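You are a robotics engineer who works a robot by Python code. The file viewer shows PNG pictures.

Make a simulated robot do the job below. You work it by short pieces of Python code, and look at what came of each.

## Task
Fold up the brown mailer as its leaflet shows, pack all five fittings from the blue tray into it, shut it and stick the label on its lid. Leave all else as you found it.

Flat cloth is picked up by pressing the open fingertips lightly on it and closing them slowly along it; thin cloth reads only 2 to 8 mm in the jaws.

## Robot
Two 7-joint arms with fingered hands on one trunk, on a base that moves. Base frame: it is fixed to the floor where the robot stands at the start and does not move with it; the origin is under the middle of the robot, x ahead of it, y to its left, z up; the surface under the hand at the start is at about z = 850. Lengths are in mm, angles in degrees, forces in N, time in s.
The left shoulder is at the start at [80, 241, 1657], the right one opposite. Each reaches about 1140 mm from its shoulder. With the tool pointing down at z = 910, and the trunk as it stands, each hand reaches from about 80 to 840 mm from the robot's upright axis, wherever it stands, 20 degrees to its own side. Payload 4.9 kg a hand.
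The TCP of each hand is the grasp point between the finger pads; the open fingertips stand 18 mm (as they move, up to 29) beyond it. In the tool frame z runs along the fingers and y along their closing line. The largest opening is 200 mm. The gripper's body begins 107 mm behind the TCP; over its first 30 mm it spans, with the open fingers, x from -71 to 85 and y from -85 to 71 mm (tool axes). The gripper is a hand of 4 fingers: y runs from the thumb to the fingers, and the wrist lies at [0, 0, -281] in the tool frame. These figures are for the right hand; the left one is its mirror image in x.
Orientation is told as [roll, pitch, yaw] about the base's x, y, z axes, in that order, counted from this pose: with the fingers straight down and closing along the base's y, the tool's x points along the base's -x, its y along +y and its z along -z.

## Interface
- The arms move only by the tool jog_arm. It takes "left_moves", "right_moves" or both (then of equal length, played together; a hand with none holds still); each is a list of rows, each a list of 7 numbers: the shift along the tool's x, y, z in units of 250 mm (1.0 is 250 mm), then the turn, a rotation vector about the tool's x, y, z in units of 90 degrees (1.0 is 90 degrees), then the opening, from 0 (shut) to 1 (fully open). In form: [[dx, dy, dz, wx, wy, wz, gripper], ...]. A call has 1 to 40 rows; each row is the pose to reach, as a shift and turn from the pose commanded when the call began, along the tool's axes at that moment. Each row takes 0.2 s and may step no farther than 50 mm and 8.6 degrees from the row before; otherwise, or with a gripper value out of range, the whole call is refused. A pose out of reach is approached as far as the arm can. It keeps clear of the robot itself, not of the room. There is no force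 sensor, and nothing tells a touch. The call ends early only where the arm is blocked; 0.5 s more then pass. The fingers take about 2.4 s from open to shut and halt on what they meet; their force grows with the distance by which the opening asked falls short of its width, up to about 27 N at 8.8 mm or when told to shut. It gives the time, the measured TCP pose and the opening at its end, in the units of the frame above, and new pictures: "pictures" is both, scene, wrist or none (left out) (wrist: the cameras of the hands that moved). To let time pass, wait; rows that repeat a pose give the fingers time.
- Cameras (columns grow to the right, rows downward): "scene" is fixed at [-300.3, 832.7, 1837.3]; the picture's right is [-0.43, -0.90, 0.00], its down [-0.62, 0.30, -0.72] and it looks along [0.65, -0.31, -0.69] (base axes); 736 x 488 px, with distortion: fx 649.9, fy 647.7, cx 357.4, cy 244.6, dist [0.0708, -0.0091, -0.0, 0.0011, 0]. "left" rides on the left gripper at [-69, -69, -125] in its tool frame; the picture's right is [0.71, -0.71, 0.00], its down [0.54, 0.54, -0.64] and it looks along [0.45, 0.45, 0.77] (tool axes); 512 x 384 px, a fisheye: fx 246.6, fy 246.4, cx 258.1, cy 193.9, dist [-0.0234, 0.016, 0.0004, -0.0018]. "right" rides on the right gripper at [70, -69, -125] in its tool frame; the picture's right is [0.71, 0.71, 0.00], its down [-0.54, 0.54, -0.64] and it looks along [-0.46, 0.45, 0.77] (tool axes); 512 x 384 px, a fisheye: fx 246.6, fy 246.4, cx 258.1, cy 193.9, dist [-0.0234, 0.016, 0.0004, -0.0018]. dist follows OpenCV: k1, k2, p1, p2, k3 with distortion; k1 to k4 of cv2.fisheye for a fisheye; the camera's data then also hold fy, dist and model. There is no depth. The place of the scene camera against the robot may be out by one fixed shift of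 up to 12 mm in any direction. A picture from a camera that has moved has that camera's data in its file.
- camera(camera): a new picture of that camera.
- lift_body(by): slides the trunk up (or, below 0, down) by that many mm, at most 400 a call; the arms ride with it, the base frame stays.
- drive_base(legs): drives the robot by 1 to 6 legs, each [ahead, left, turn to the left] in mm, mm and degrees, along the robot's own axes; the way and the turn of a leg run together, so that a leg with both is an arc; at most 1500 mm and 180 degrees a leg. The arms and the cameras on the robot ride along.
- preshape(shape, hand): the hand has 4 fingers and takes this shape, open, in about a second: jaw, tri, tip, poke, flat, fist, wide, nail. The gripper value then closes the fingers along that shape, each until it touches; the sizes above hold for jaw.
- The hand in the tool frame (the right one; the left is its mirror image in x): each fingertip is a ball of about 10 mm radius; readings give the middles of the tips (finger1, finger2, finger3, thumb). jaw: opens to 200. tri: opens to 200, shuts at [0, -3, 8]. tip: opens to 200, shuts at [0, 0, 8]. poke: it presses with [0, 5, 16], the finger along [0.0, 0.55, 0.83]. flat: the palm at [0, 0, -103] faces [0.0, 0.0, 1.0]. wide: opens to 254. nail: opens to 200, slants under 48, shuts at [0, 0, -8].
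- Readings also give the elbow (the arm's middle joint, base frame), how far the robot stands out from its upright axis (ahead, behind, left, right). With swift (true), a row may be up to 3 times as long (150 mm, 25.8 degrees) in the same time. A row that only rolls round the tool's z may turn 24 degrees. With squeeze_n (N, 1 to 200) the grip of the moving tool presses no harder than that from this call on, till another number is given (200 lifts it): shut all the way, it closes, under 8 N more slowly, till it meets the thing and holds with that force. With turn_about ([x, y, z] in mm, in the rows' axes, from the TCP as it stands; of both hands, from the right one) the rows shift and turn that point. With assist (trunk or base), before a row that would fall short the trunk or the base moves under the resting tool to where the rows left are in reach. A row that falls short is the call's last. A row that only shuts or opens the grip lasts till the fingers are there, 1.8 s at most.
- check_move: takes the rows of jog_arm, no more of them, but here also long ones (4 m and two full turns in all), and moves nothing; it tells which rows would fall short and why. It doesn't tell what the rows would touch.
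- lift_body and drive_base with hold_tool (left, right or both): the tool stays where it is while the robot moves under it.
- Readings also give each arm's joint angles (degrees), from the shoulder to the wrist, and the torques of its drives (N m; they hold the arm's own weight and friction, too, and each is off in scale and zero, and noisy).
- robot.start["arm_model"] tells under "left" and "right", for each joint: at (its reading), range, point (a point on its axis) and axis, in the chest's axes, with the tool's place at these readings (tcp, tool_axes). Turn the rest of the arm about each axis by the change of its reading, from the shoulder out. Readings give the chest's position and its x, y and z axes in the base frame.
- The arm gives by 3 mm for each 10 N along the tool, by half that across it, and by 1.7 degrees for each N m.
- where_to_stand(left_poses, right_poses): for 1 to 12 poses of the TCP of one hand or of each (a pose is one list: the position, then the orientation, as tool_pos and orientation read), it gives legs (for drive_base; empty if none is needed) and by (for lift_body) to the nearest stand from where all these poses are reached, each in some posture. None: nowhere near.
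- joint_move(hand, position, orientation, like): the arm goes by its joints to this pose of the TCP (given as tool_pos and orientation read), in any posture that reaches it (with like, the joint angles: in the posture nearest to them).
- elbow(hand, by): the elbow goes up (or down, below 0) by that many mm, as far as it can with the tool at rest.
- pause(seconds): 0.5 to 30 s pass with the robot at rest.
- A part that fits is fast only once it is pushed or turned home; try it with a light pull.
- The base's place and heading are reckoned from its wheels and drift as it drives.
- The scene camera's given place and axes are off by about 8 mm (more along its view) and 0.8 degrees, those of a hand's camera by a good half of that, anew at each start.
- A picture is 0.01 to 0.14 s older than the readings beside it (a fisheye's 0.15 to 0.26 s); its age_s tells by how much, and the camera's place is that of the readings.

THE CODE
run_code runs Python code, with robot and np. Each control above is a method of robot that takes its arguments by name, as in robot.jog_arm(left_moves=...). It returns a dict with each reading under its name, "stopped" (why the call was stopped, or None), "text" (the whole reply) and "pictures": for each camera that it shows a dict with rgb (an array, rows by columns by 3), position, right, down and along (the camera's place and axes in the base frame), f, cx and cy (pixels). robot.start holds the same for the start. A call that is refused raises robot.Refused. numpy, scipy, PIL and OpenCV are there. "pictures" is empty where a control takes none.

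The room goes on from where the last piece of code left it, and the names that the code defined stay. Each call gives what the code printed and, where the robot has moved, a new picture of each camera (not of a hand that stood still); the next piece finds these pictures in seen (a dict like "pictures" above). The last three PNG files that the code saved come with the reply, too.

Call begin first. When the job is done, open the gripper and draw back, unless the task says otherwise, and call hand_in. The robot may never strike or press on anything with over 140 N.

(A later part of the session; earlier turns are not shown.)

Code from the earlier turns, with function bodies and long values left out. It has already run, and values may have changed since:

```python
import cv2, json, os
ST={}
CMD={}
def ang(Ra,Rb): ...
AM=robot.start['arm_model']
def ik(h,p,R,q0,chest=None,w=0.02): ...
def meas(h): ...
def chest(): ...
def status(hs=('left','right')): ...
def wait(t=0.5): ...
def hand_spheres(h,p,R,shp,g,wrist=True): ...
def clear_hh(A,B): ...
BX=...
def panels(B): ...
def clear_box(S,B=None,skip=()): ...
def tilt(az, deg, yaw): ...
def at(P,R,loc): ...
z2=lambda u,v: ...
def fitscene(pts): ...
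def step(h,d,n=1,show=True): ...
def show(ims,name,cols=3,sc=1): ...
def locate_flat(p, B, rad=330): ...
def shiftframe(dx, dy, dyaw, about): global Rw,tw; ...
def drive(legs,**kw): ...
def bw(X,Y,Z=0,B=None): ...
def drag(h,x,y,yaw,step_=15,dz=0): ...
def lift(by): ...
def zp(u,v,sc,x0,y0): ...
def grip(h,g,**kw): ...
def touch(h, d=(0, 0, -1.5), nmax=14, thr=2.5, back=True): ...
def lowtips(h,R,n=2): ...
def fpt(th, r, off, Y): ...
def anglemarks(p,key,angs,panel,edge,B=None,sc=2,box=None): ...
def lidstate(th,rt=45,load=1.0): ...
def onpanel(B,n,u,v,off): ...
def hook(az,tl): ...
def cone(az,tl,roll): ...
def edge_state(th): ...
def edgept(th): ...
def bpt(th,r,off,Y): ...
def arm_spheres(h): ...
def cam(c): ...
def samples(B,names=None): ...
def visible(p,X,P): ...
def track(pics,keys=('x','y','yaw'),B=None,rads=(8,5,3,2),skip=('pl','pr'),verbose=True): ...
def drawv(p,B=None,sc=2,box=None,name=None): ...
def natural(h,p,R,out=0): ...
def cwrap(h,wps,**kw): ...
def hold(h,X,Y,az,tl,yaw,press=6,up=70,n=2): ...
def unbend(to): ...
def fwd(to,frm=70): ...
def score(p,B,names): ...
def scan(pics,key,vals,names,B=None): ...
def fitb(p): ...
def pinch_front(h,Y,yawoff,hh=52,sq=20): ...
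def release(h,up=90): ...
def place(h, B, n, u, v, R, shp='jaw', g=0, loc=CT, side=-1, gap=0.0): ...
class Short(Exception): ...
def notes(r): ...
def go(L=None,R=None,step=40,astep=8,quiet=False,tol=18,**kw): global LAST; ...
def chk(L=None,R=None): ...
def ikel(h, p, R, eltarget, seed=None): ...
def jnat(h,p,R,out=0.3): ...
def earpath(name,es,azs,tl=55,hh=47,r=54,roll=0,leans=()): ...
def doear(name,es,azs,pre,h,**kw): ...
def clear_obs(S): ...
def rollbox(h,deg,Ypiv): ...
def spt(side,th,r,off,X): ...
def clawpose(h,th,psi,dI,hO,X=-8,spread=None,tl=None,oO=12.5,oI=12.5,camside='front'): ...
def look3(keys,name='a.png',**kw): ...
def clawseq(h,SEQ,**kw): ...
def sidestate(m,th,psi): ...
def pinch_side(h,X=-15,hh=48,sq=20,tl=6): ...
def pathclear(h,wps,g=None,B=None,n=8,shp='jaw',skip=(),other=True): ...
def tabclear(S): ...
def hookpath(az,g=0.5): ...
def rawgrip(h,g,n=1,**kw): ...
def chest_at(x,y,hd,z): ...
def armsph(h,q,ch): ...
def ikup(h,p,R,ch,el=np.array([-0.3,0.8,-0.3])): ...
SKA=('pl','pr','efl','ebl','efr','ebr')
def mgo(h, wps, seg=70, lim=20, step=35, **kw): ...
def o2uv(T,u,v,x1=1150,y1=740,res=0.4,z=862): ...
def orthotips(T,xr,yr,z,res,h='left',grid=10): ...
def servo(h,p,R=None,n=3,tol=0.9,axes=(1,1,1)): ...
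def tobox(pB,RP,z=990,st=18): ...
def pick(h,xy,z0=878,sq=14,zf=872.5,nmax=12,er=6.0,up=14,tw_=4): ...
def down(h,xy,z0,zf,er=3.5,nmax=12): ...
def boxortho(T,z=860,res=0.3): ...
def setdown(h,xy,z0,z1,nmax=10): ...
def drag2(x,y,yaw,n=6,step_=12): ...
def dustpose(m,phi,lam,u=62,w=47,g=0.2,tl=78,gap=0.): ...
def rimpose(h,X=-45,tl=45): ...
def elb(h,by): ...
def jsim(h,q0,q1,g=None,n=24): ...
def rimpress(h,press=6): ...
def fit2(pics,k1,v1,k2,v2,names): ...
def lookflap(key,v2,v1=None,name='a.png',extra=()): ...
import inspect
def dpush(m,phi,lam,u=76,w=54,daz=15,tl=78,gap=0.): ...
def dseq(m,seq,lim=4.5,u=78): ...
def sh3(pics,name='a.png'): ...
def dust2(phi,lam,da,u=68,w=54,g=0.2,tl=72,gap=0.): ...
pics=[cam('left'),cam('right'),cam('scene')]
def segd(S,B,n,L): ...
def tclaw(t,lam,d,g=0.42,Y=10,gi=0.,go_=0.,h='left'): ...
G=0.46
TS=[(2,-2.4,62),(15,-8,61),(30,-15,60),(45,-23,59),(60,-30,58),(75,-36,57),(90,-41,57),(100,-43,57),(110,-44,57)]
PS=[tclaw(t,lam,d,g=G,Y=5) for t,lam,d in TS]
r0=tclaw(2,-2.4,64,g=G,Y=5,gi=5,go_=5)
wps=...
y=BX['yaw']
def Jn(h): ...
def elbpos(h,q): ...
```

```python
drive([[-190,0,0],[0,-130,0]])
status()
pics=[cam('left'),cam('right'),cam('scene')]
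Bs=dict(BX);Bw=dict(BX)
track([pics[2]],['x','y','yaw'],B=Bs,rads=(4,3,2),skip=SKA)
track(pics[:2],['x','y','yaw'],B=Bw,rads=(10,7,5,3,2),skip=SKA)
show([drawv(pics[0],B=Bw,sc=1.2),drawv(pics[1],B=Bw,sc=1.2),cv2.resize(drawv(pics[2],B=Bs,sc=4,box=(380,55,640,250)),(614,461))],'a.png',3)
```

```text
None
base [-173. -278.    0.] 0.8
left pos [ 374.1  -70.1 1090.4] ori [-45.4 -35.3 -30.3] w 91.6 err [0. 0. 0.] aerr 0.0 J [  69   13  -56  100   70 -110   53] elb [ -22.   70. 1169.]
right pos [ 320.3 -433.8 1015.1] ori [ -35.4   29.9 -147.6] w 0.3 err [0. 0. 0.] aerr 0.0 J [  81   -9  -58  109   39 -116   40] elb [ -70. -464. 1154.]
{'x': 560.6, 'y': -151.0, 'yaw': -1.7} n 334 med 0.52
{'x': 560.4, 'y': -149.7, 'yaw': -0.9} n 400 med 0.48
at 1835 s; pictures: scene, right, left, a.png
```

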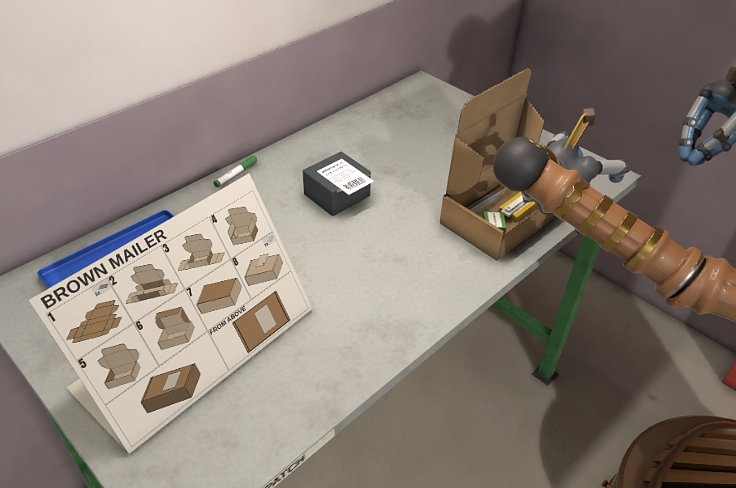

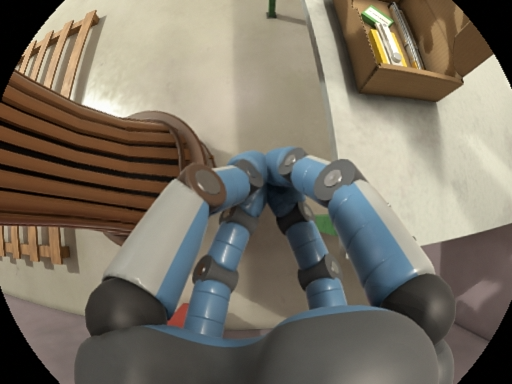

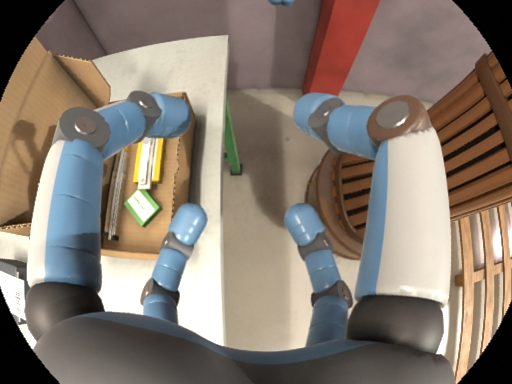

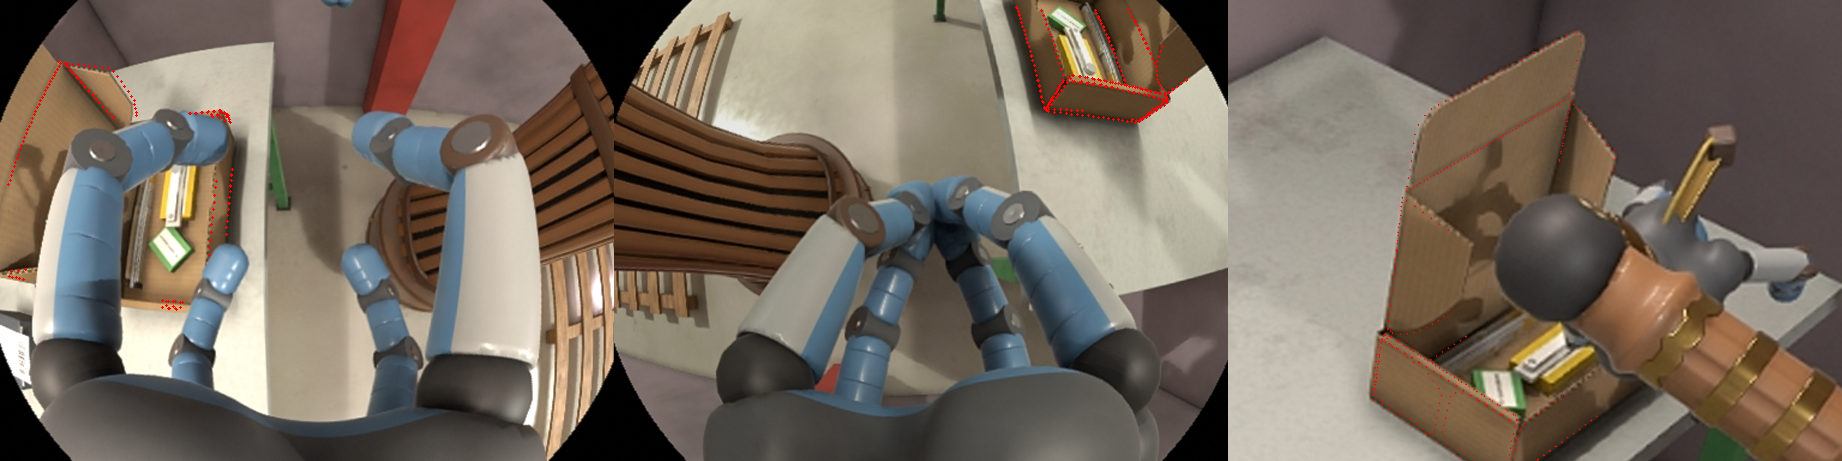

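```python
BX.update(x=560.3,y=-150.5,yaw=-1.0)
p,R=rimpose('right')
wr=[(p+[-40,-50,60],R,0),(p+[0,-10,35],R,0),(p+[0,0,8],R,0)]
pathclear('right',wr);go(R=wr,step=25)
rimpress('right',press=5)
PS=[tclaw(t,lam,d,g=G,Y=5) for t,lam,d in TS];r0=tclaw(2,-2.4,64,g=G,Y=5,gi=5,go_=5)
y=BX['yaw']
wps=[(np.array([460,-70,1130.]),tilt(135+y,55,0+y),G),(r0[0]+[-90,0,45],r0[1],G),(r0[0]+[0,0,42],r0[1],G),(r0[0],r0[1],G)]
pathclear('left',wps);chk(L=wps+[r[:3] for r in PS])
```

```text
[ 473. -325. 1015.] {} other 214 zmin 994 obs 474
[ 513. -285.  990.] {} other 192 zmin 969 obs 414
[ 513. -275.  963.] {'pr': 9.7, 'dr': 20.8, 'sr': 12.4, 'ir': 12.6, 'efr': 14.6} other 191 zmin 942 obs 403
right pos [ 511.6 -278.1  964.3] ori [ -35.4   29.8 -145.8] w 0.3 err [-1.6 -3.   1.4] aerr 0.2 J [ 35  29 -63  73  69 -71  61] elb [ 120. -624. 1220.]
right touch after 8 err [-0.9 -0.9  4.6] tipz [950.7 941.3 941.4 949.3]
right pos [ 513.5 -272.9  951.6] ori [ -35.6   30.2 -145.8] w 0.3 err [ 0.4 -1.6  9.7] aerr 0.4 J [ 34  29 -62  70  69 -70  59] elb [ 123. -617. 1223.]
[[ 519.4 -260.4  950.9]
 [ 522.3 -271.4  942.9]
 [ 507.5 -269.7  941.6]
 [ 507.2 -261.3  949.4]]
[ 460.  -70. 1130.] {} other 161 zmin 1048 obs 360
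[ 552. -147. 1168.] {} other 67 zmin 1088 obs 352
[ 642. -147. 1165.] {'t': 4.8} other 61 zmin 1117 obs 294
[ 642. -147. 1123.] {'t': 4.9, 'lid': 5.5} other 71 zmin 1075 obs 268
every row is in reach
at 1844 s; pictures: scene, right
```

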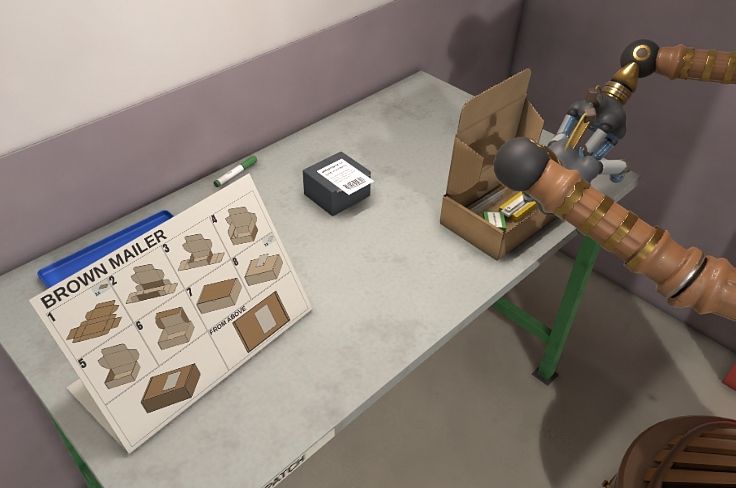

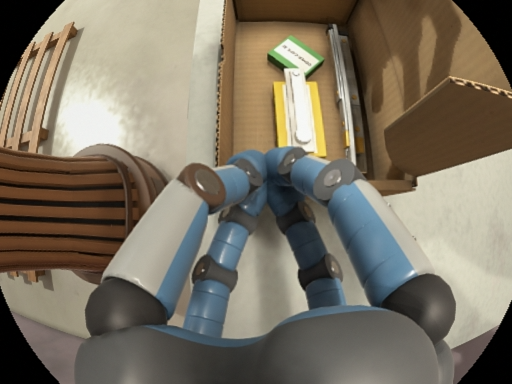

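```python
step('right',[0,0,2],1)
mgo('left',wps[:2],seg=70,lim=15,step=30)
pics=[cam('left'),cam('right'),cam('scene')]
track(pics,['x','y','yaw','lid','dr','dl','t'],rads=(4,3,2),skip=SKA);sh3(pics)
```

```text
[ 513.1 -271.3  943.9] err [ 0.5 -1.8  7.9] a 0.3 tipz [951.1 941.9 941.8 949.6] tq [ 0.7 18.9 -0.2 -0.6 -3.3  0.5  0.1]
left pos [ 551.3 -147.3 1166.3] ori [-47.  -36.4  60.3] w 91.7 err [-0.3 -0.3 -1.5] aerr 0.2 J [ 83 -11 -90 119 -13 -62 135] elb [ -69. -128. 1158.]
min clearance 352
{'x': 561.3, 'y': -147.7, 'yaw': -0.7, 'lid': -1.4, 'dr': 101.3, 'dl': 103.6, 't': -0.7} n 945 med 0.51
at 1849 s; pictures: scene, left, a.png
```

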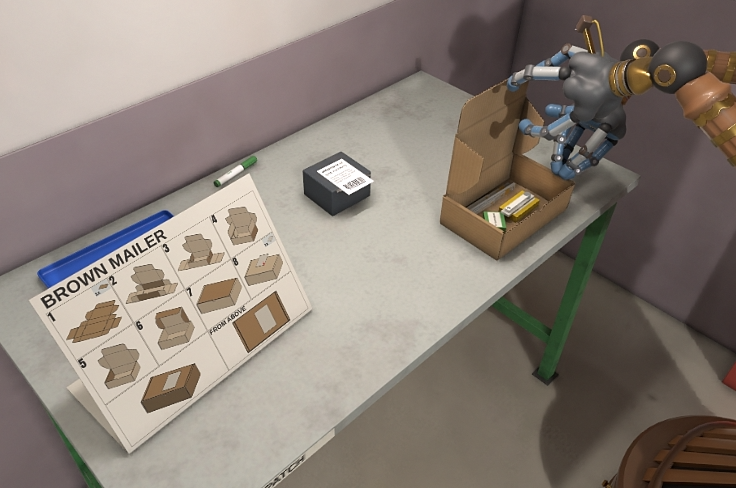

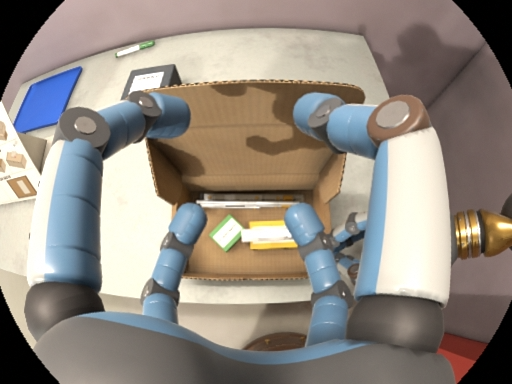

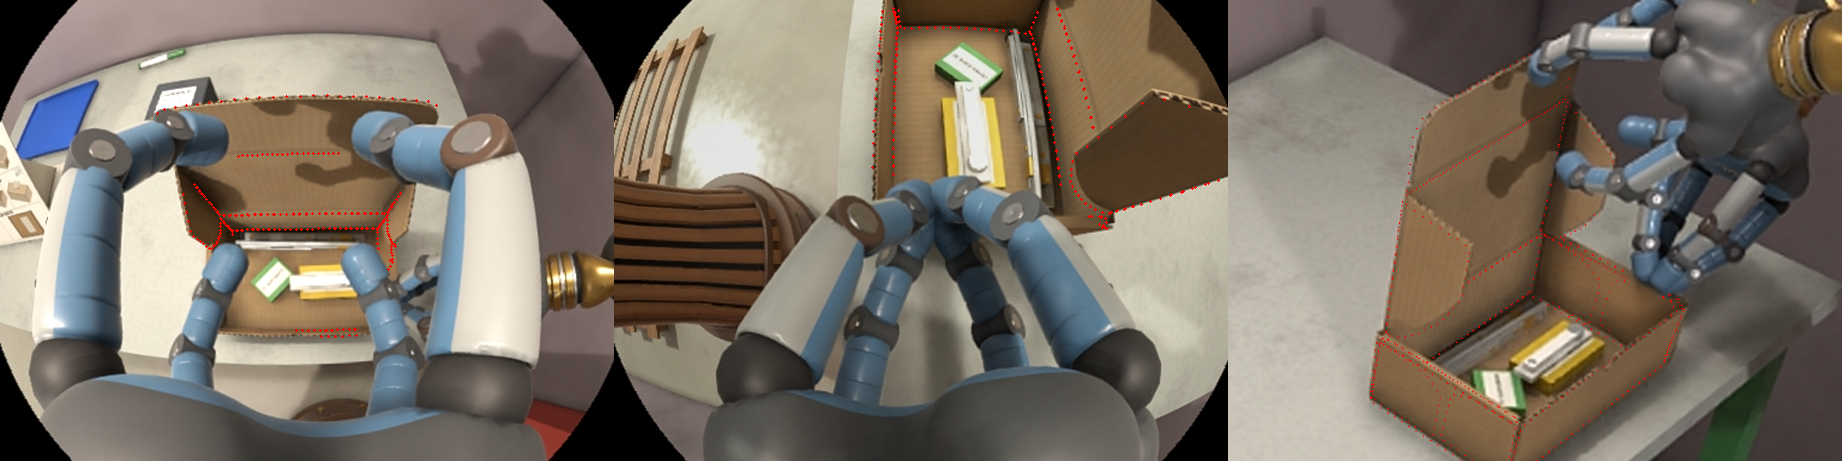

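```python
BX.update(x=561.0,y=-148.5,yaw=-0.8,lid=-1.4,t=0)
TS=[(3,-2.4,62),(15,-8,61),(30,-15,60),(45,-23,59),(60,-30,58),(75,-36,57),(90,-41,57),(100,-43,57),(108,-44,57)]
PS=[tclaw(t,lam,d,g=G,Y=3) for t,lam,d in TS];r0=tclaw(0,-1.4,64,g=G,Y=3,gi=5,go_=5)
w2=[(r0[0]+[0,0,42],r0[1],G),(r0[0],r0[1],G)]
pathclear('left',w2);chk(L=w2+[r[:3] for r in PS])
go(L=w2[:1],step=20);go(L=w2[1:],step=8)
def trun(idx,lim=5):
    for i in idx:
        p,R,g,B,_=PS[i];go(L=[(p,R,g)],step=5,astep=2.5,quiet=True);e=meas('left')[0]-p;er=meas('right')[0]-CMD['right'][0]
        print(TS[i],e.round(1),round(ang(meas('left')[1],R),1),ST['left_gripper_width'],er.round(1),Jn('left').round())
        BX.update(t=B['t'],lid=B['lid'])
        if np.linalg.norm(e)>lim: print('stop');break
trun([0,1,2])
pics=[cam('left'),cam('right'),cam('scene')]
print(fit2(pics,'lid',np.arange(BX['lid']-8,BX['lid']+9,2.),'t',np.arange(BX['t']-24,BX['t']+16,3.),['lid','dl','dr','t']))
track(pics,['x','y','yaw','lid','t'],rads=(4,3,2),skip=SKA);sh3(pics)
```

```text
[ 640. -147. 1165.] {'t': 5.4} other 62 zmin 1118 obs 295
[ 640. -147. 1123.] {'t': 5.1, 'lid': 5.5} other 71 zmin 1076 obs 269
left hand would fall short: row 7, 8, 9, 10, 11 (row 7: joint 1 at its end (1 is at the shoulder); short by 13.0 mm and 3.0 degrees; another posture of the arm reaches the last pose; with assist the robot looks for a place from which the rows are in reach)
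left pos [ 637.6 -147.8 1165.2] ori [-46.  -36.   59.9] w 91.7 err [-2.6 -1.2  0.4] aerr 0.3 J [106 -42 -90 106 -14 -53  99] elb [  26. -312. 1269.]
left pos [ 638.  -147.9 1121.7] ori [-46.  -36.   59.9] w 91.7 err [-2.2 -1.3 -1.1] aerr 0.3 J [106 -41 -87 102 -11 -49  98] elb [  22. -304. 1261.]
(3, -2.4, 62) [-0.9 -0.8 -0.2] 0.5 92.2 [ 0.4 -2.9  7. ] [103. -38. -85. 101.  -4. -42.  97.]
(15, -8, 61) [-0.3 -1.   1.2] 0.6 93.1 [ 0.4 -2.9  7. ] [102. -34. -86.  98.   2. -34.  96.]
(30, -15, 60) [ 0.  -0.4  1.7] 0.8 92.2 [ 0.4 -2.9  7. ] [103. -30. -89.  94.   9. -26.  94.]
(np.float64(0.2990519686087274), np.float64(-17.0), np.float64(30.0))
{'x': 560.6, 'y': -148.2, 'yaw': -0.5, 'lid': -16.2, 't': 29.0} n 716 med 0.51
at 1856 s; pictures: scene, left, a.png
```

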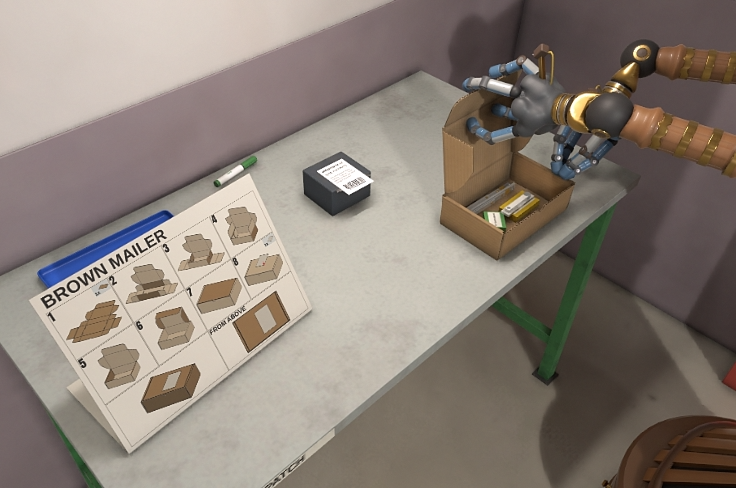

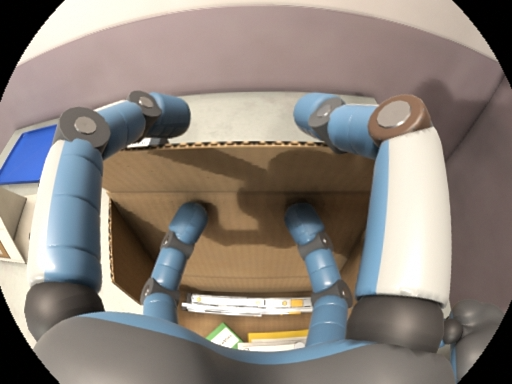

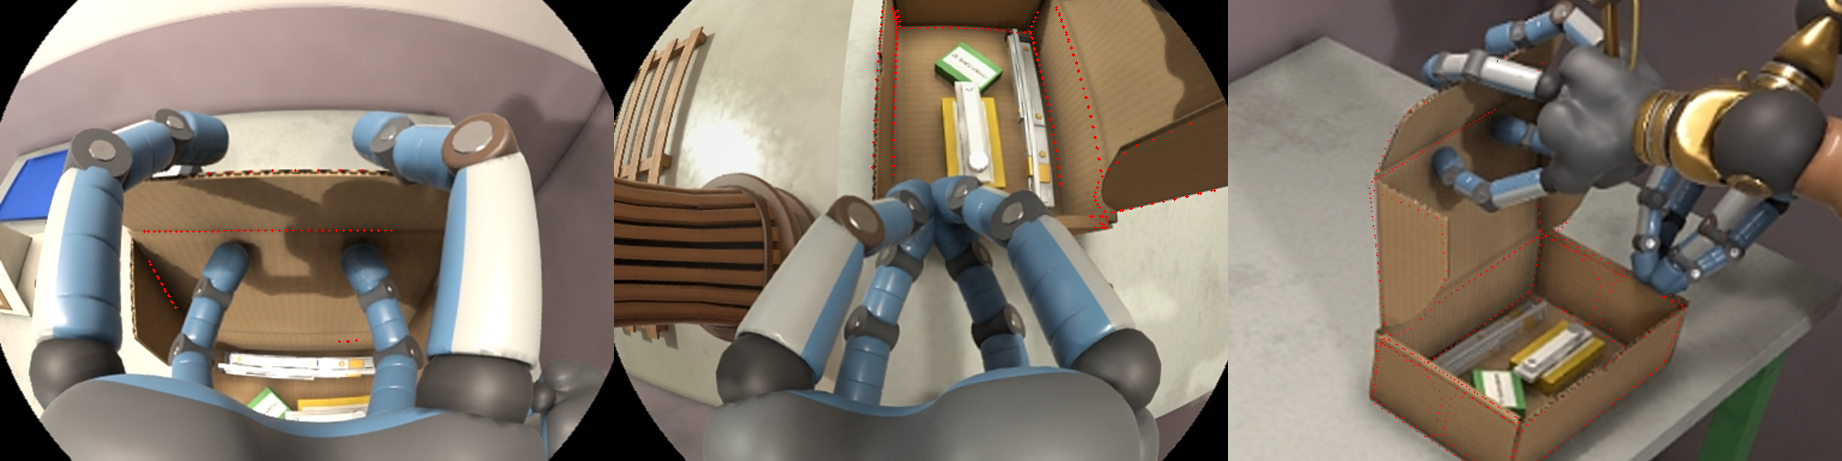

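```python
chk(L=[r[:3] for r in PS[3:]])
q=Jn('left')
for db in[(0,0,0),(60,0,0),(0,0,-80),(60,0,-80),(0,60,0)]:
    d=np.array(db,float);qq=q.copy();print(db)
    for r in (PS[4],PS[6],PS[-1]):
        qq,e=ik('left',r[0]-d,r[1],qq);print('  L',qq.round(),e)
```

```text
left hand would fall short: row 2, 3, 4, 5, 6 (row 2: joint 1 at its end (1 is at the shoulder); short by 14.0 mm and 3.0 degrees; another posture of the arm reaches the last pose; with assist the robot looks for a place from which the rows are in reach)
(0, 0, 0)
  L [105. -27. -90.  85.  45. -14.  61.] 18.6
  L [105. -25. -90.  80.  87. -12.  21.] 31.8
  L [105. -24. -90.  78.  87. -12.  22.] 26.8
(60, 0, 0)
  L [ 90. -17. -86.  91.  18. -10.  99.] 0.0
  L [ 97. -11. -98.  83.  21.   2. 104.] 0.0
  L [ 92. -11. -93.  82.  21.   2. 103.] 0.0
(0, 0, -80)
  L [105. -32. -90.  94.  25. -21.  77.] 11.6
  L [105. -29. -90.  88.  52. -15.  54.] 17.7
  L [105. -28. -90.  87.  50. -15.  56.] 10.9
(60, 0, -80)
  L [ 91. -24. -84. 102.  15. -21.  96.] 0.0
  L [ 91. -17. -88.  95.  20.  -9.  98.] 0.0
  L [ 87. -17. -84.  94.  20. -10.  98.] 0.0
(0, 60, 0)
  L [105. -32. -90.  81.  52. -11.  49.] 9.4
  L [105. -30. -90.  76. 100. -11.   3.] 25.0
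  L [105. -29. -90.  74. 101. -11.   2.] 20.5
at 1856 s; pictures: scene
```

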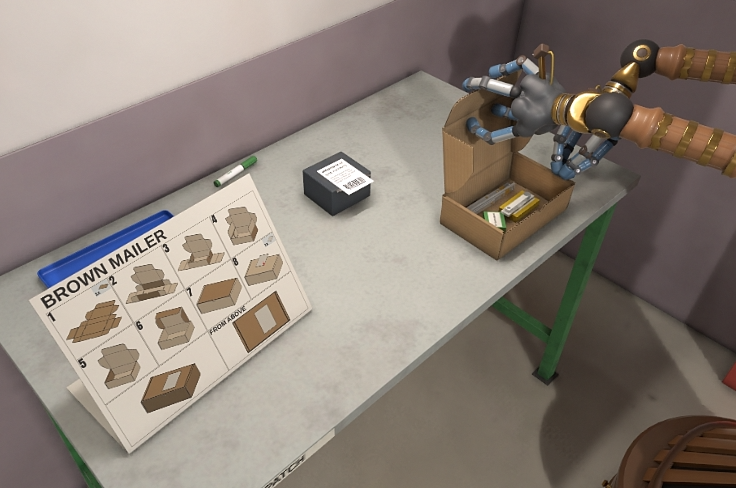

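```python
pr_=meas('right')[0].copy();pl_=meas('left')[0].copy()
drive([[70,0,0]],hold_tool='both')
print((meas('right')[0]-pr_).round(1),(meas('left')[0]-pl_).round(1));status();print(ST['right_joint torques'])
pics=[cam('left'),cam('right'),cam('scene')]
Bs=dict(BX);Bw=dict(BX)
track([pics[2]],['x','y','yaw','lid','t'],B=Bs,rads=(4,3,2),skip=SKA)
track(pics[:2],['x','y','yaw','lid','t'],B=Bw,rads=(7,5,3,2),skip=SKA)
sh3(pics)
chk(L=[r[:3] for r in PS[3:]])
```

```text
None
base [-108. -276.    0.] 0.4
[0.3 0.7 1.4] [-0.4 -1.1  0.1]
left pos [ 666.6 -148.5 1113.9] ori [-66.6 -42.3  73.6] w 91.8 err [0. 0. 0.] aerr 0.0 J [ 84 -29 -73 104   9 -27  97] elb [  -7. -243. 1201.]
right pos [ 513.8 -273.5  952.3] ori [ -35.9   30.  -146. ] w 0.3 err [0. 0. 0.] aerr 0.0 J [ 46  19 -67  84  61 -76  62] elb [ 117. -608. 1181.]
[-0.4, 16.76, 1.81, 7.06, -0.1, 0.57, 0.19]
{'x': 560.5, 'y': -151.5, 'yaw': -1.7, 'lid': -17.2, 't': 29.9} n 468 med 0.57
{'x': 561.4, 'y': -148.5, 'yaw': -0.5, 'lid': -17.4, 't': 30.1} n 293 med 0.45
every row is in reach
at 1859 s; pictures: scene, a.png
```

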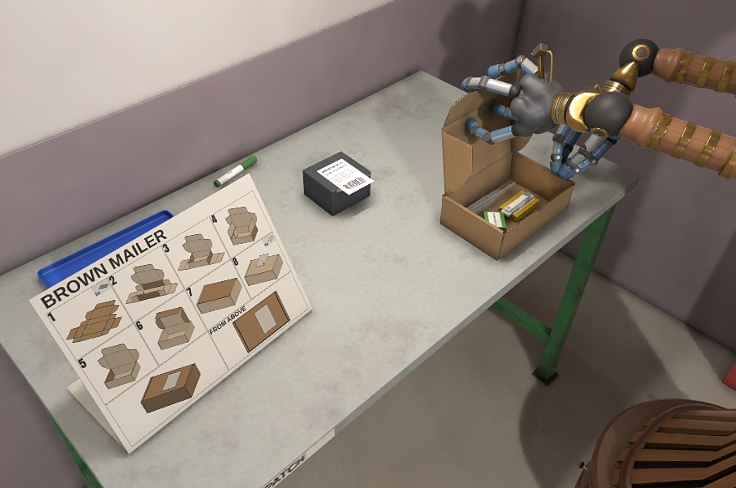

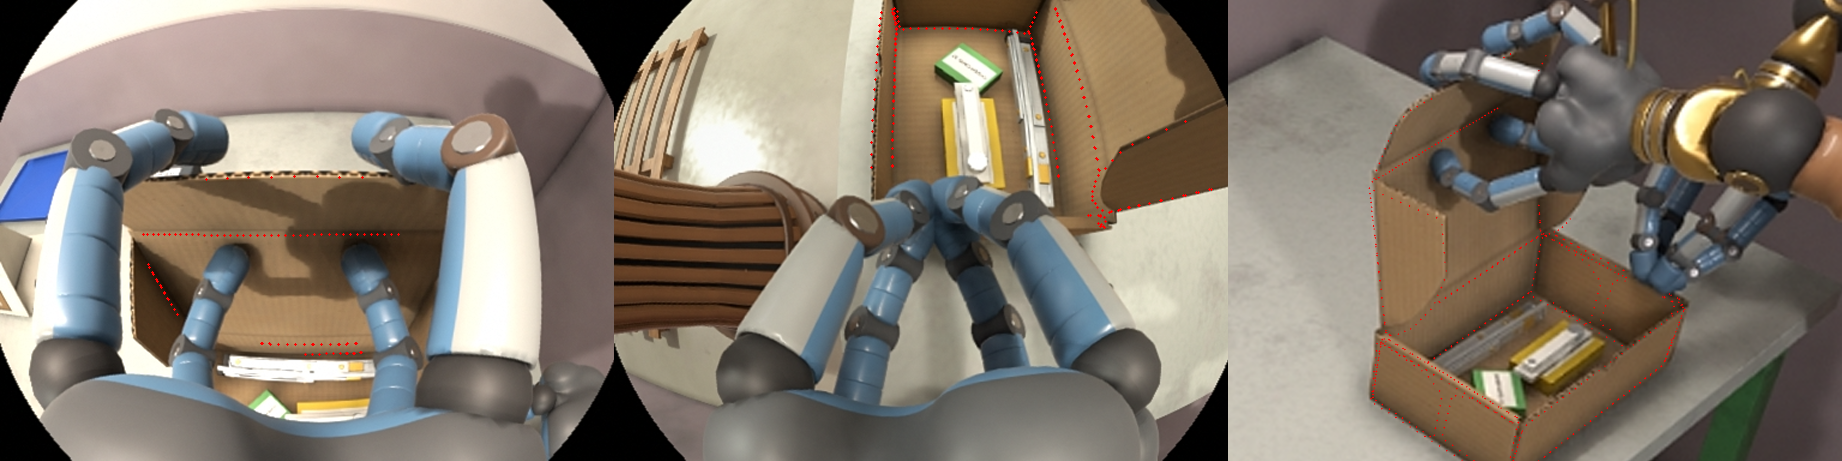

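```python
step('right',[0,0,-3.5],2)
trun([3,4,5])
pics=[cam('left'),cam('right'),cam('scene')]
print(fit2(pics,'lid',np.arange(BX['lid']-8,BX['lid']+9,2.),'t',np.arange(BX['t']-24,BX['t']+16,3.),['lid','dl','dr','t']))
track(pics,['x','y','yaw','lid','t','b'],rads=(4,3,2),skip=SKA);sh3(pics)
```

```text
[ 513.8 -273.5  948.8] err [-0.2 -0.   3.2] a 0.4 tipz [951.4 943.4 941.8 949.5] tq [-1.1 14.5 -0.   4.1 -0.9 -0.2  0.3]
[ 513.8 -273.5  945.3] err [-1.4 -1.1  4.6] a 0.4 tipz [949.3 941.3 939.8 948. ] tq [-1.8 13.3 -1.4 -0.4 -2.8 -0.4  0.2]
(45, -23, 59) [ 0.4 -1.   2.7] 0.1 93.1 [-1.4 -1.2  4.5] [ 84. -23. -76.  99.  15. -19.  97.]
(60, -30, 58) [ 0.5 -1.   1.9] 0.3 90.5 [-1.4 -1.2  4.5] [ 84. -18. -80.  94.  19. -11.  98.]
(75, -36, 57) [2.3 0.1 2. ] 0.6 91.8 [-1.3 -1.1  4.5] [ 86. -14. -86.  88.  22.  -2.  99.]
(np.float64(0.2706578385554607), np.float64(-34.0), np.float64(63.0))
{'x': 559.9, 'y': -147.1, 'yaw': -0.6, 'lid': -23.1, 't': 62.7, 'b': 84.7} n 712 med 0.53
at 1864 s; pictures: scene, left, a.png
```

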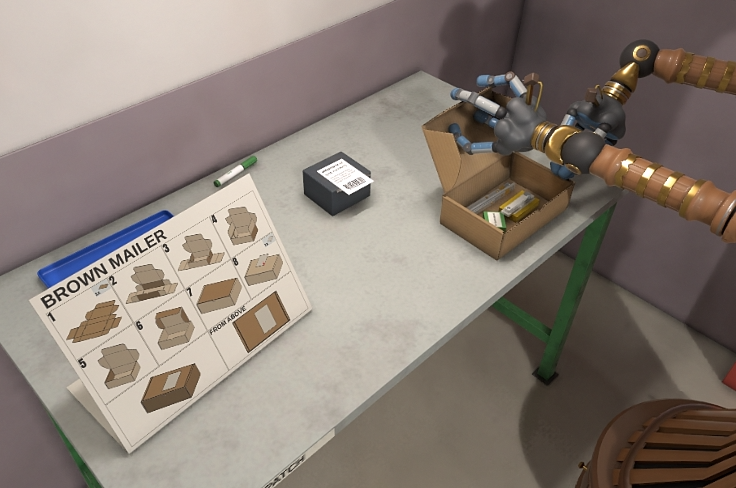

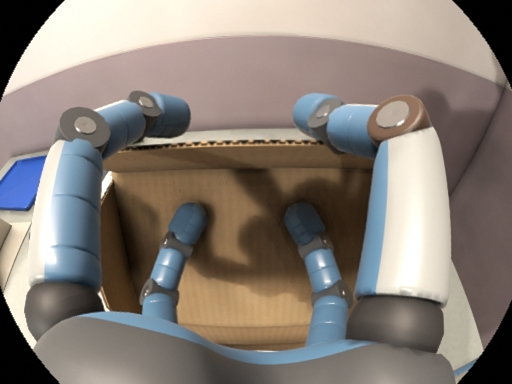

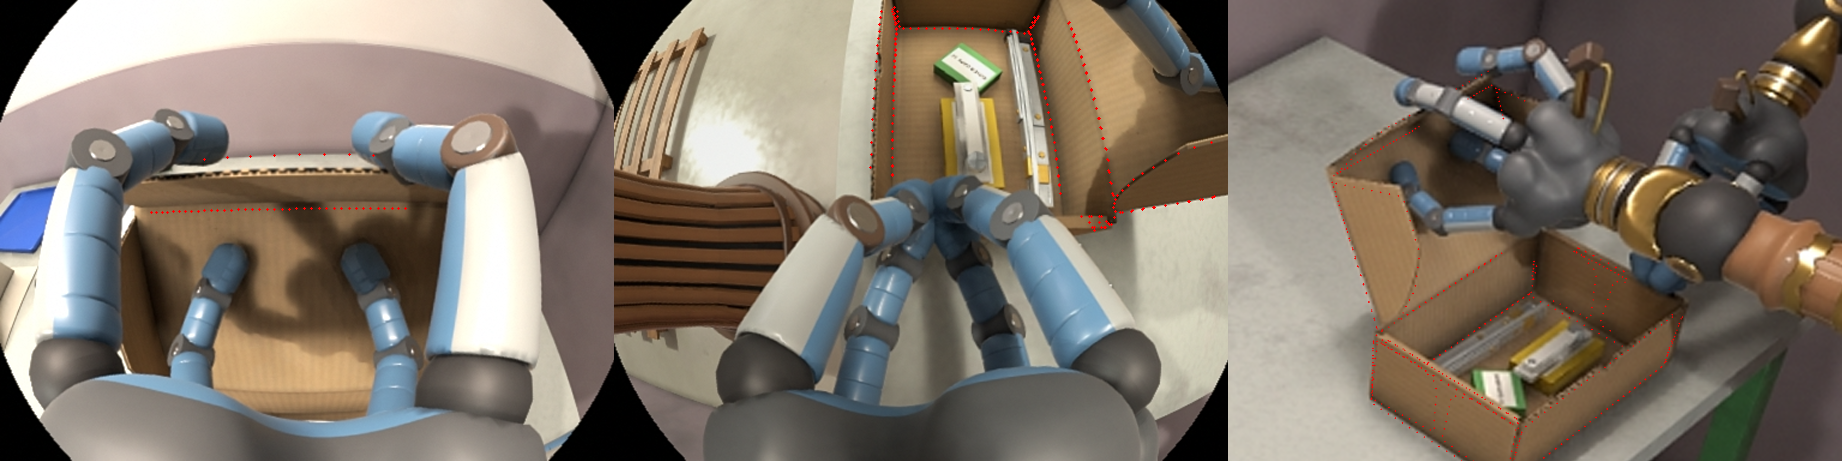

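```python
BX.update(x=560.8,y=-148.3,yaw=-0.6,b=85.5,lid=-26,t=70)
TS=[(80,-28,57),(90,-30,57),(100,-31,57),(106,-31,57)]
PS=[tclaw(t,lam,d,g=G,Y=3) for t,lam,d in TS]
print(CMD['left'][0].round())
for a,r in zip(TS,PS): print(a,r[0].round(),r[4])
chk(L=[r[:3] for r in PS])
trun([0,1,2])
pics=[cam('left'),cam('right'),cam('scene')]
print(fit2(pics,'lid',np.arange(BX['lid']-6,BX['lid']+7,1.5),'t',np.arange(BX['t']-20,BX['t']+16,2.),['lid','dl','dr','t']))
track(pics,['x','y','yaw','lid','t','b'],rads=(4,3,2),skip=SKA);sh3(pics)
```

```text
[ 697. -147. 1078.]
(80, -28, 57) [ 696. -147. 1076.] {'tl': 90, 'oo': np.float64(20.5), 'uI': 120, 'n': [0.62, -0.79], 'cl': {'t': -0.0, 'lid': 0.5}, 'hh': 71}
(90, -30, 57) [ 694. -147. 1067.] {'tl': 91, 'oo': np.float64(18.5), 'uI': 111, 'n': [0.11, -0.99], 'cl': {'t': 0.1, 'lid': 0.5}, 'hh': 66}
(100, -31, 57) [ 688. -147. 1056.] {'tl': 92, 'oo': np.float64(15.5), 'uI': 100, 'n': [0.16, -0.99], 'cl': {'t': -0.0, 'lid': 0.5}, 'hh': 60}
(106, -31, 57) [ 683. -147. 1049.] {'tl': 92, 'oo': np.float64(13.5), 'uI': 91, 'n': [0.0, -1.0], 'cl': {'t': -0.0, 'lid': 0.5}, 'hh': 58}
every row is in reach
(80, -28, 57) [1.  1.6 1.7] 0.4 92.7 [-1.3 -1.1  4.5] [ 86.  -9. -90.  85.  25.   6. 101.]
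(90, -30, 57) [1.3 0.2 1.4] 0.5 90.9 [-1.3 -1.1  4.5] [ 89.  -7. -95.  82.  25.  11. 103.]
(100, -31, 57) [ 2.2 -0.1  2. ] 0.5 92.0 [-1.4 -1.   4.5] [ 88.  -6. -96.  80.  26.  14. 104.]
(np.float64(0.42982515586231285), np.float64(-28.0), np.float64(92.0))
{'x': 560.2, 'y': -147.1, 'yaw': -0.5, 'lid': -28.4, 't': 92.6, 'b': 85.3} n 592 med 0.52
at 1867 s; pictures: scene, left, a.png
```

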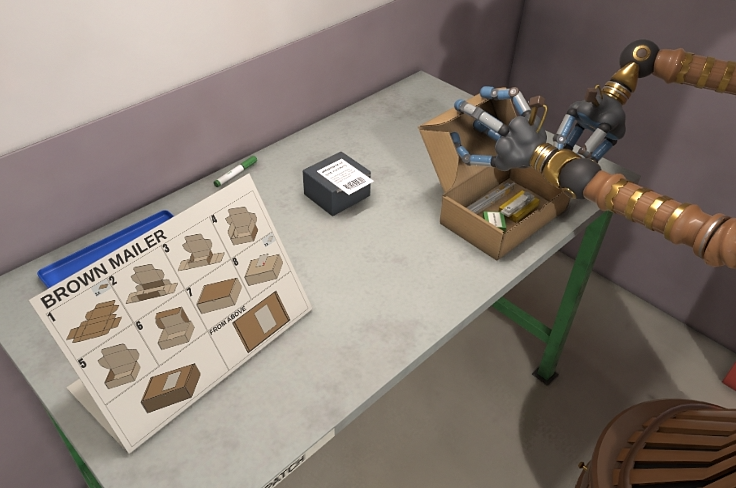

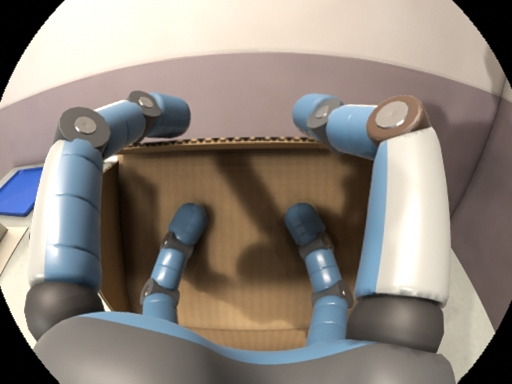

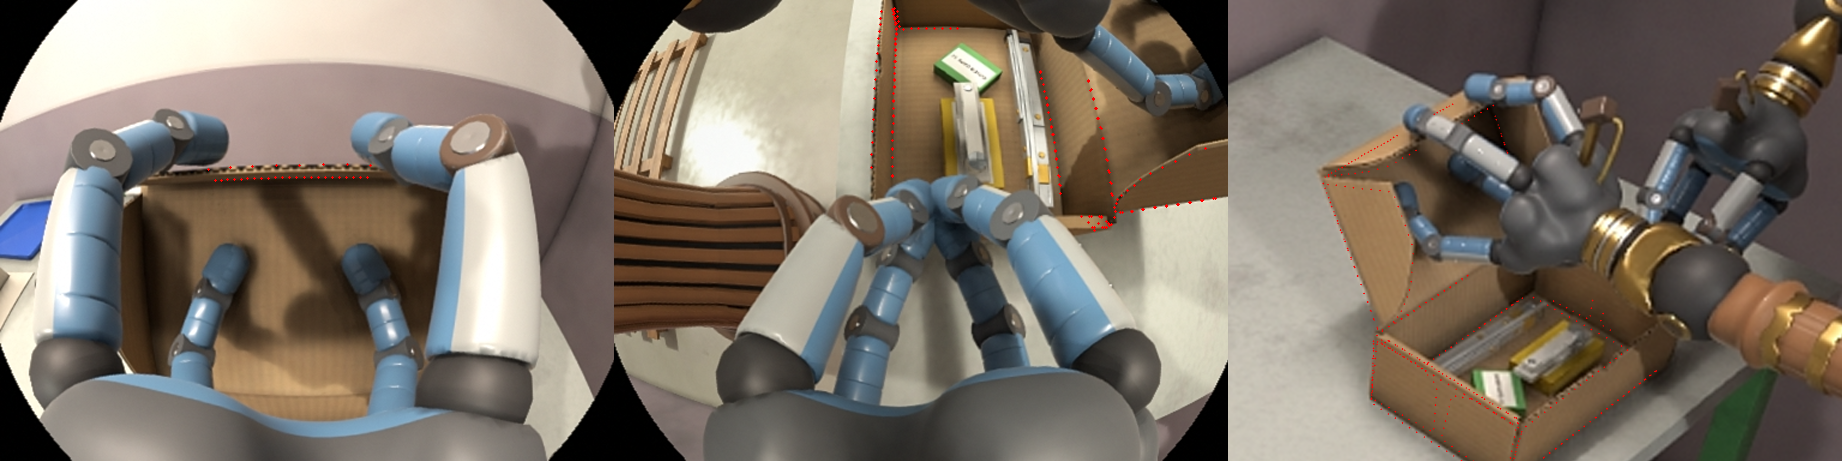

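```python
BX.update(x=560.8,y=-148.3,yaw=-0.6,b=85.5)
TS=[(108,-31,57),(95,-28,57),(80,-24,57),(65,-19,58),(50,-13,59)]
PS=[tclaw(t,lam,d,g=G,Y=3) for t,lam,d in TS]
chk(L=[r[:3] for r in PS])
trun([0]);wait(0.6)
pics=[cam('left'),cam('right'),cam('scene')]
print(fit2(pics,'lid',np.arange(BX['lid']-6,BX['lid']+7,1.5),'t',np.arange(BX['t']-20,BX['t']+16,2.),['lid','dl','dr','t']))
trun([1,2,3,4])
pics=[cam('left'),cam('right'),cam('scene')]
BX['b']=88
print(fit2(pics,'lid',np.arange(BX['lid']-12,BX['lid']+10,1.5),'t',np.arange(35,80,2.),['lid','dl','dr','t']))
track(pics,['x','y','yaw','lid','t','b'],rads=(4,3,2),skip=SKA);sh3(pics)
print(clear_box(hand_spheres('left',*meas('left')[:2],'jaw',G)))
```

```text
every row is in reach
(108, -31, 57) [2.8 0.8 0.5] 0.3 92.4 [-1.4 -1.   4.5] [ 83.  -5. -91.  80.  28.  14. 102.]
(np.float64(0.43498037449563365), np.float64(-26.5), np.float64(100.0))
(95, -28, 57) [ 0.5 -0.   0.9] 0.5 92.0 [-1.3 -0.8  4.5] [ 87.  -4. -96.  79.  27.  18. 105.]
(80, -24, 57) [0.9 1.1 0.8] 0.3 92.1 [-1.4 -0.9  4.5] [ 76.  -5. -84.  83.  30.  13. 100.]
(65, -19, 58) [ 1.5  0.6 -0.2] 0.7 92.0 [-1.3 -1.   4.5] [ 72.  -9. -76.  88.  28.   6.  98.]
(50, -13, 59) [2.1 1.7 1. ] 0.7 92.5 [-1.3 -1.   4.5] [ 73. -15. -72.  95.  26.  -5.  95.]
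(np.float64(0.34286027881430414), np.float64(-22.0), np.float64(69.0))
{'x': 560.2, 'y': -146.3, 'yaw': -0.5, 'lid': -18.4, 't': 70.2, 'b': 84.6} n 770 med 0.52
{'lid': 14.0, 't': 16.2}
at 1874 s; pictures: scene, left, a.png
```

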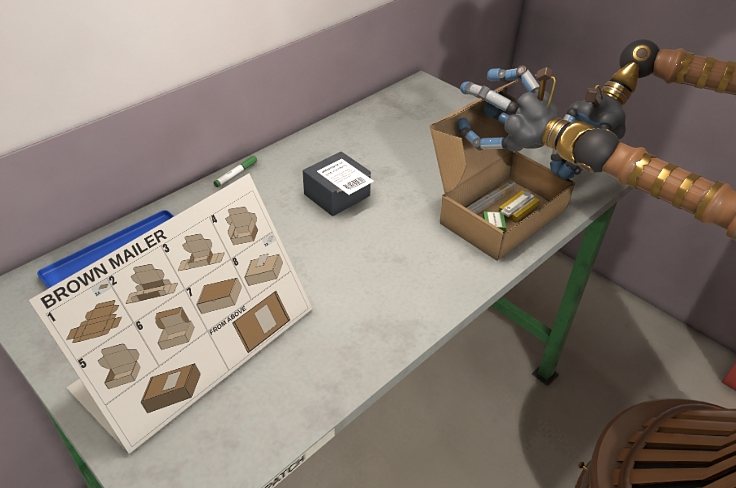

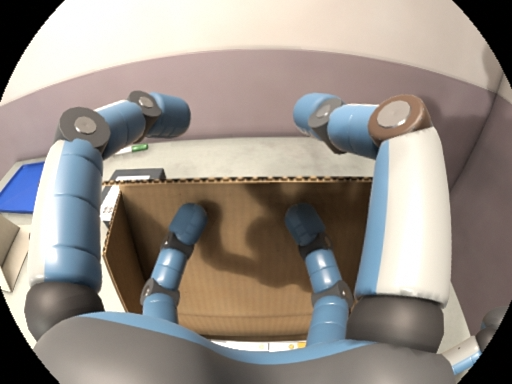

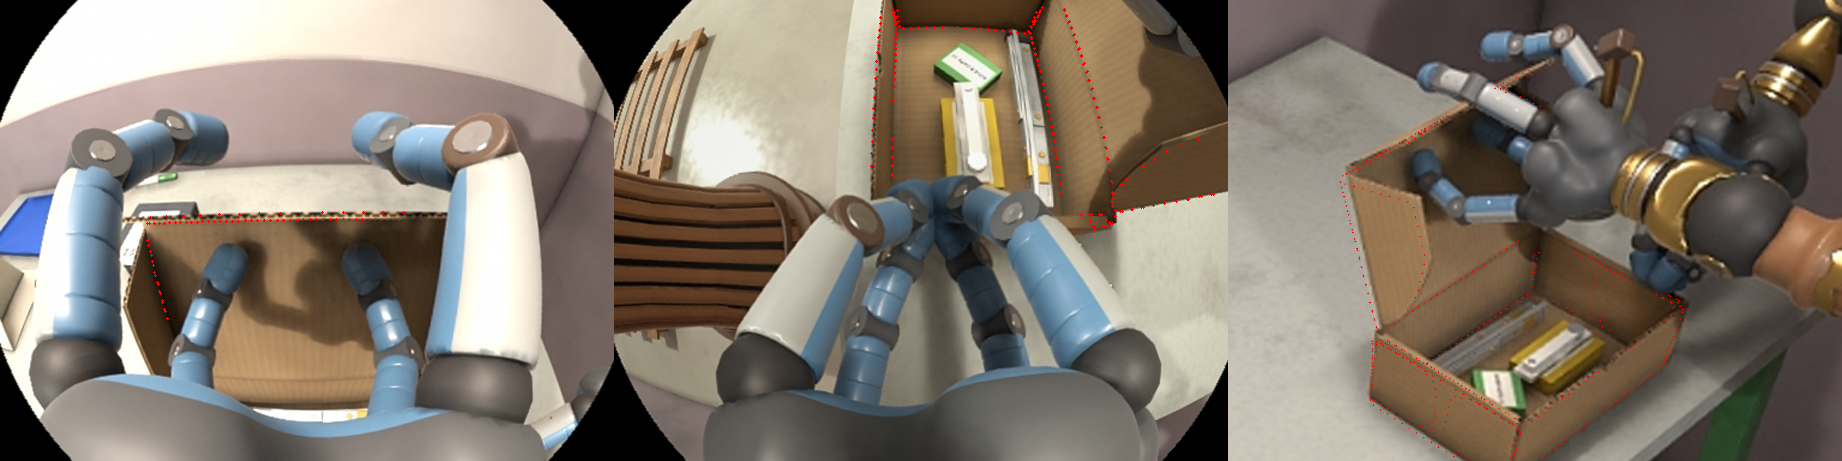

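```python
BX.update(x=560.8,y=-148.3,yaw=-0.6,b=85.5,lid=-18,t=69)
p0,R0_,_=CMD['left'];y=BX['yaw']
wps=[(p0+[-75,0,55],R0_,G),(np.array([520,-100,1170.]),tilt(165+y,55,30+y),G),(np.array([470,0,1150.]),tilt(120+y,35,-45+y),G)]
pathclear('left',wps);chk(L=wps)
mgo('left',wps,seg=50,lim=15,step=25)
step('right',[0,0,20],1);step('right',[-5,-30,45],1)
pics=[cam('left'),cam('right'),cam('scene')]
track(pics,['x','y','yaw','lid','t','b','f','dl','dr'],rads=(5,3,2),skip=SKA);sh3(pics)
```

```text
[ 599. -146. 1159.] {'t': 17.3, 'lid': 23.7} other 59 zmin 1043 obs 234
[ 520. -100. 1170.] {} other 70 zmin 1096 obs 307
[ 470.    0. 1150.] {} other 148 zmin 1102 obs 344
every row is in reach
left pos [ 470.4    1.5 1149.3] ori [ -9.6 -33.8 -43.1] w 92.5 err [ 0.4  1.5 -0.7] aerr 0.6 J [  71   12  -54  120   47 -110   50] elb [  37.   65. 1166.]
min clearance 261
[ 513.8 -273.5  965.3] err [-2.9  0.5 -0.4] a 0.2 tipz [964.1 954.5 954.5 962.2] tq [-0.3 15.6  1.7  8.7  1.1  0.6  0.2]
[ 508.8 -303.5 1010.3] err [-0.3  1.7 -1.2] a 0.3 tipz [1008.4  998.8  998.7 1006.4] tq [-1.7 16.9  2.6  8.9  1.3  0.5  0.1]
{'x': 559.6, 'y': -146.5, 'yaw': -0.8, 'lid': -16.4, 't': 69.3, 'b': 83.5, 'f': 88.1, 'dl': 122.8, 'dr': 102.3} n 1034 med 0.49
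at 1885 s; pictures: scene, right, left, a.png
```

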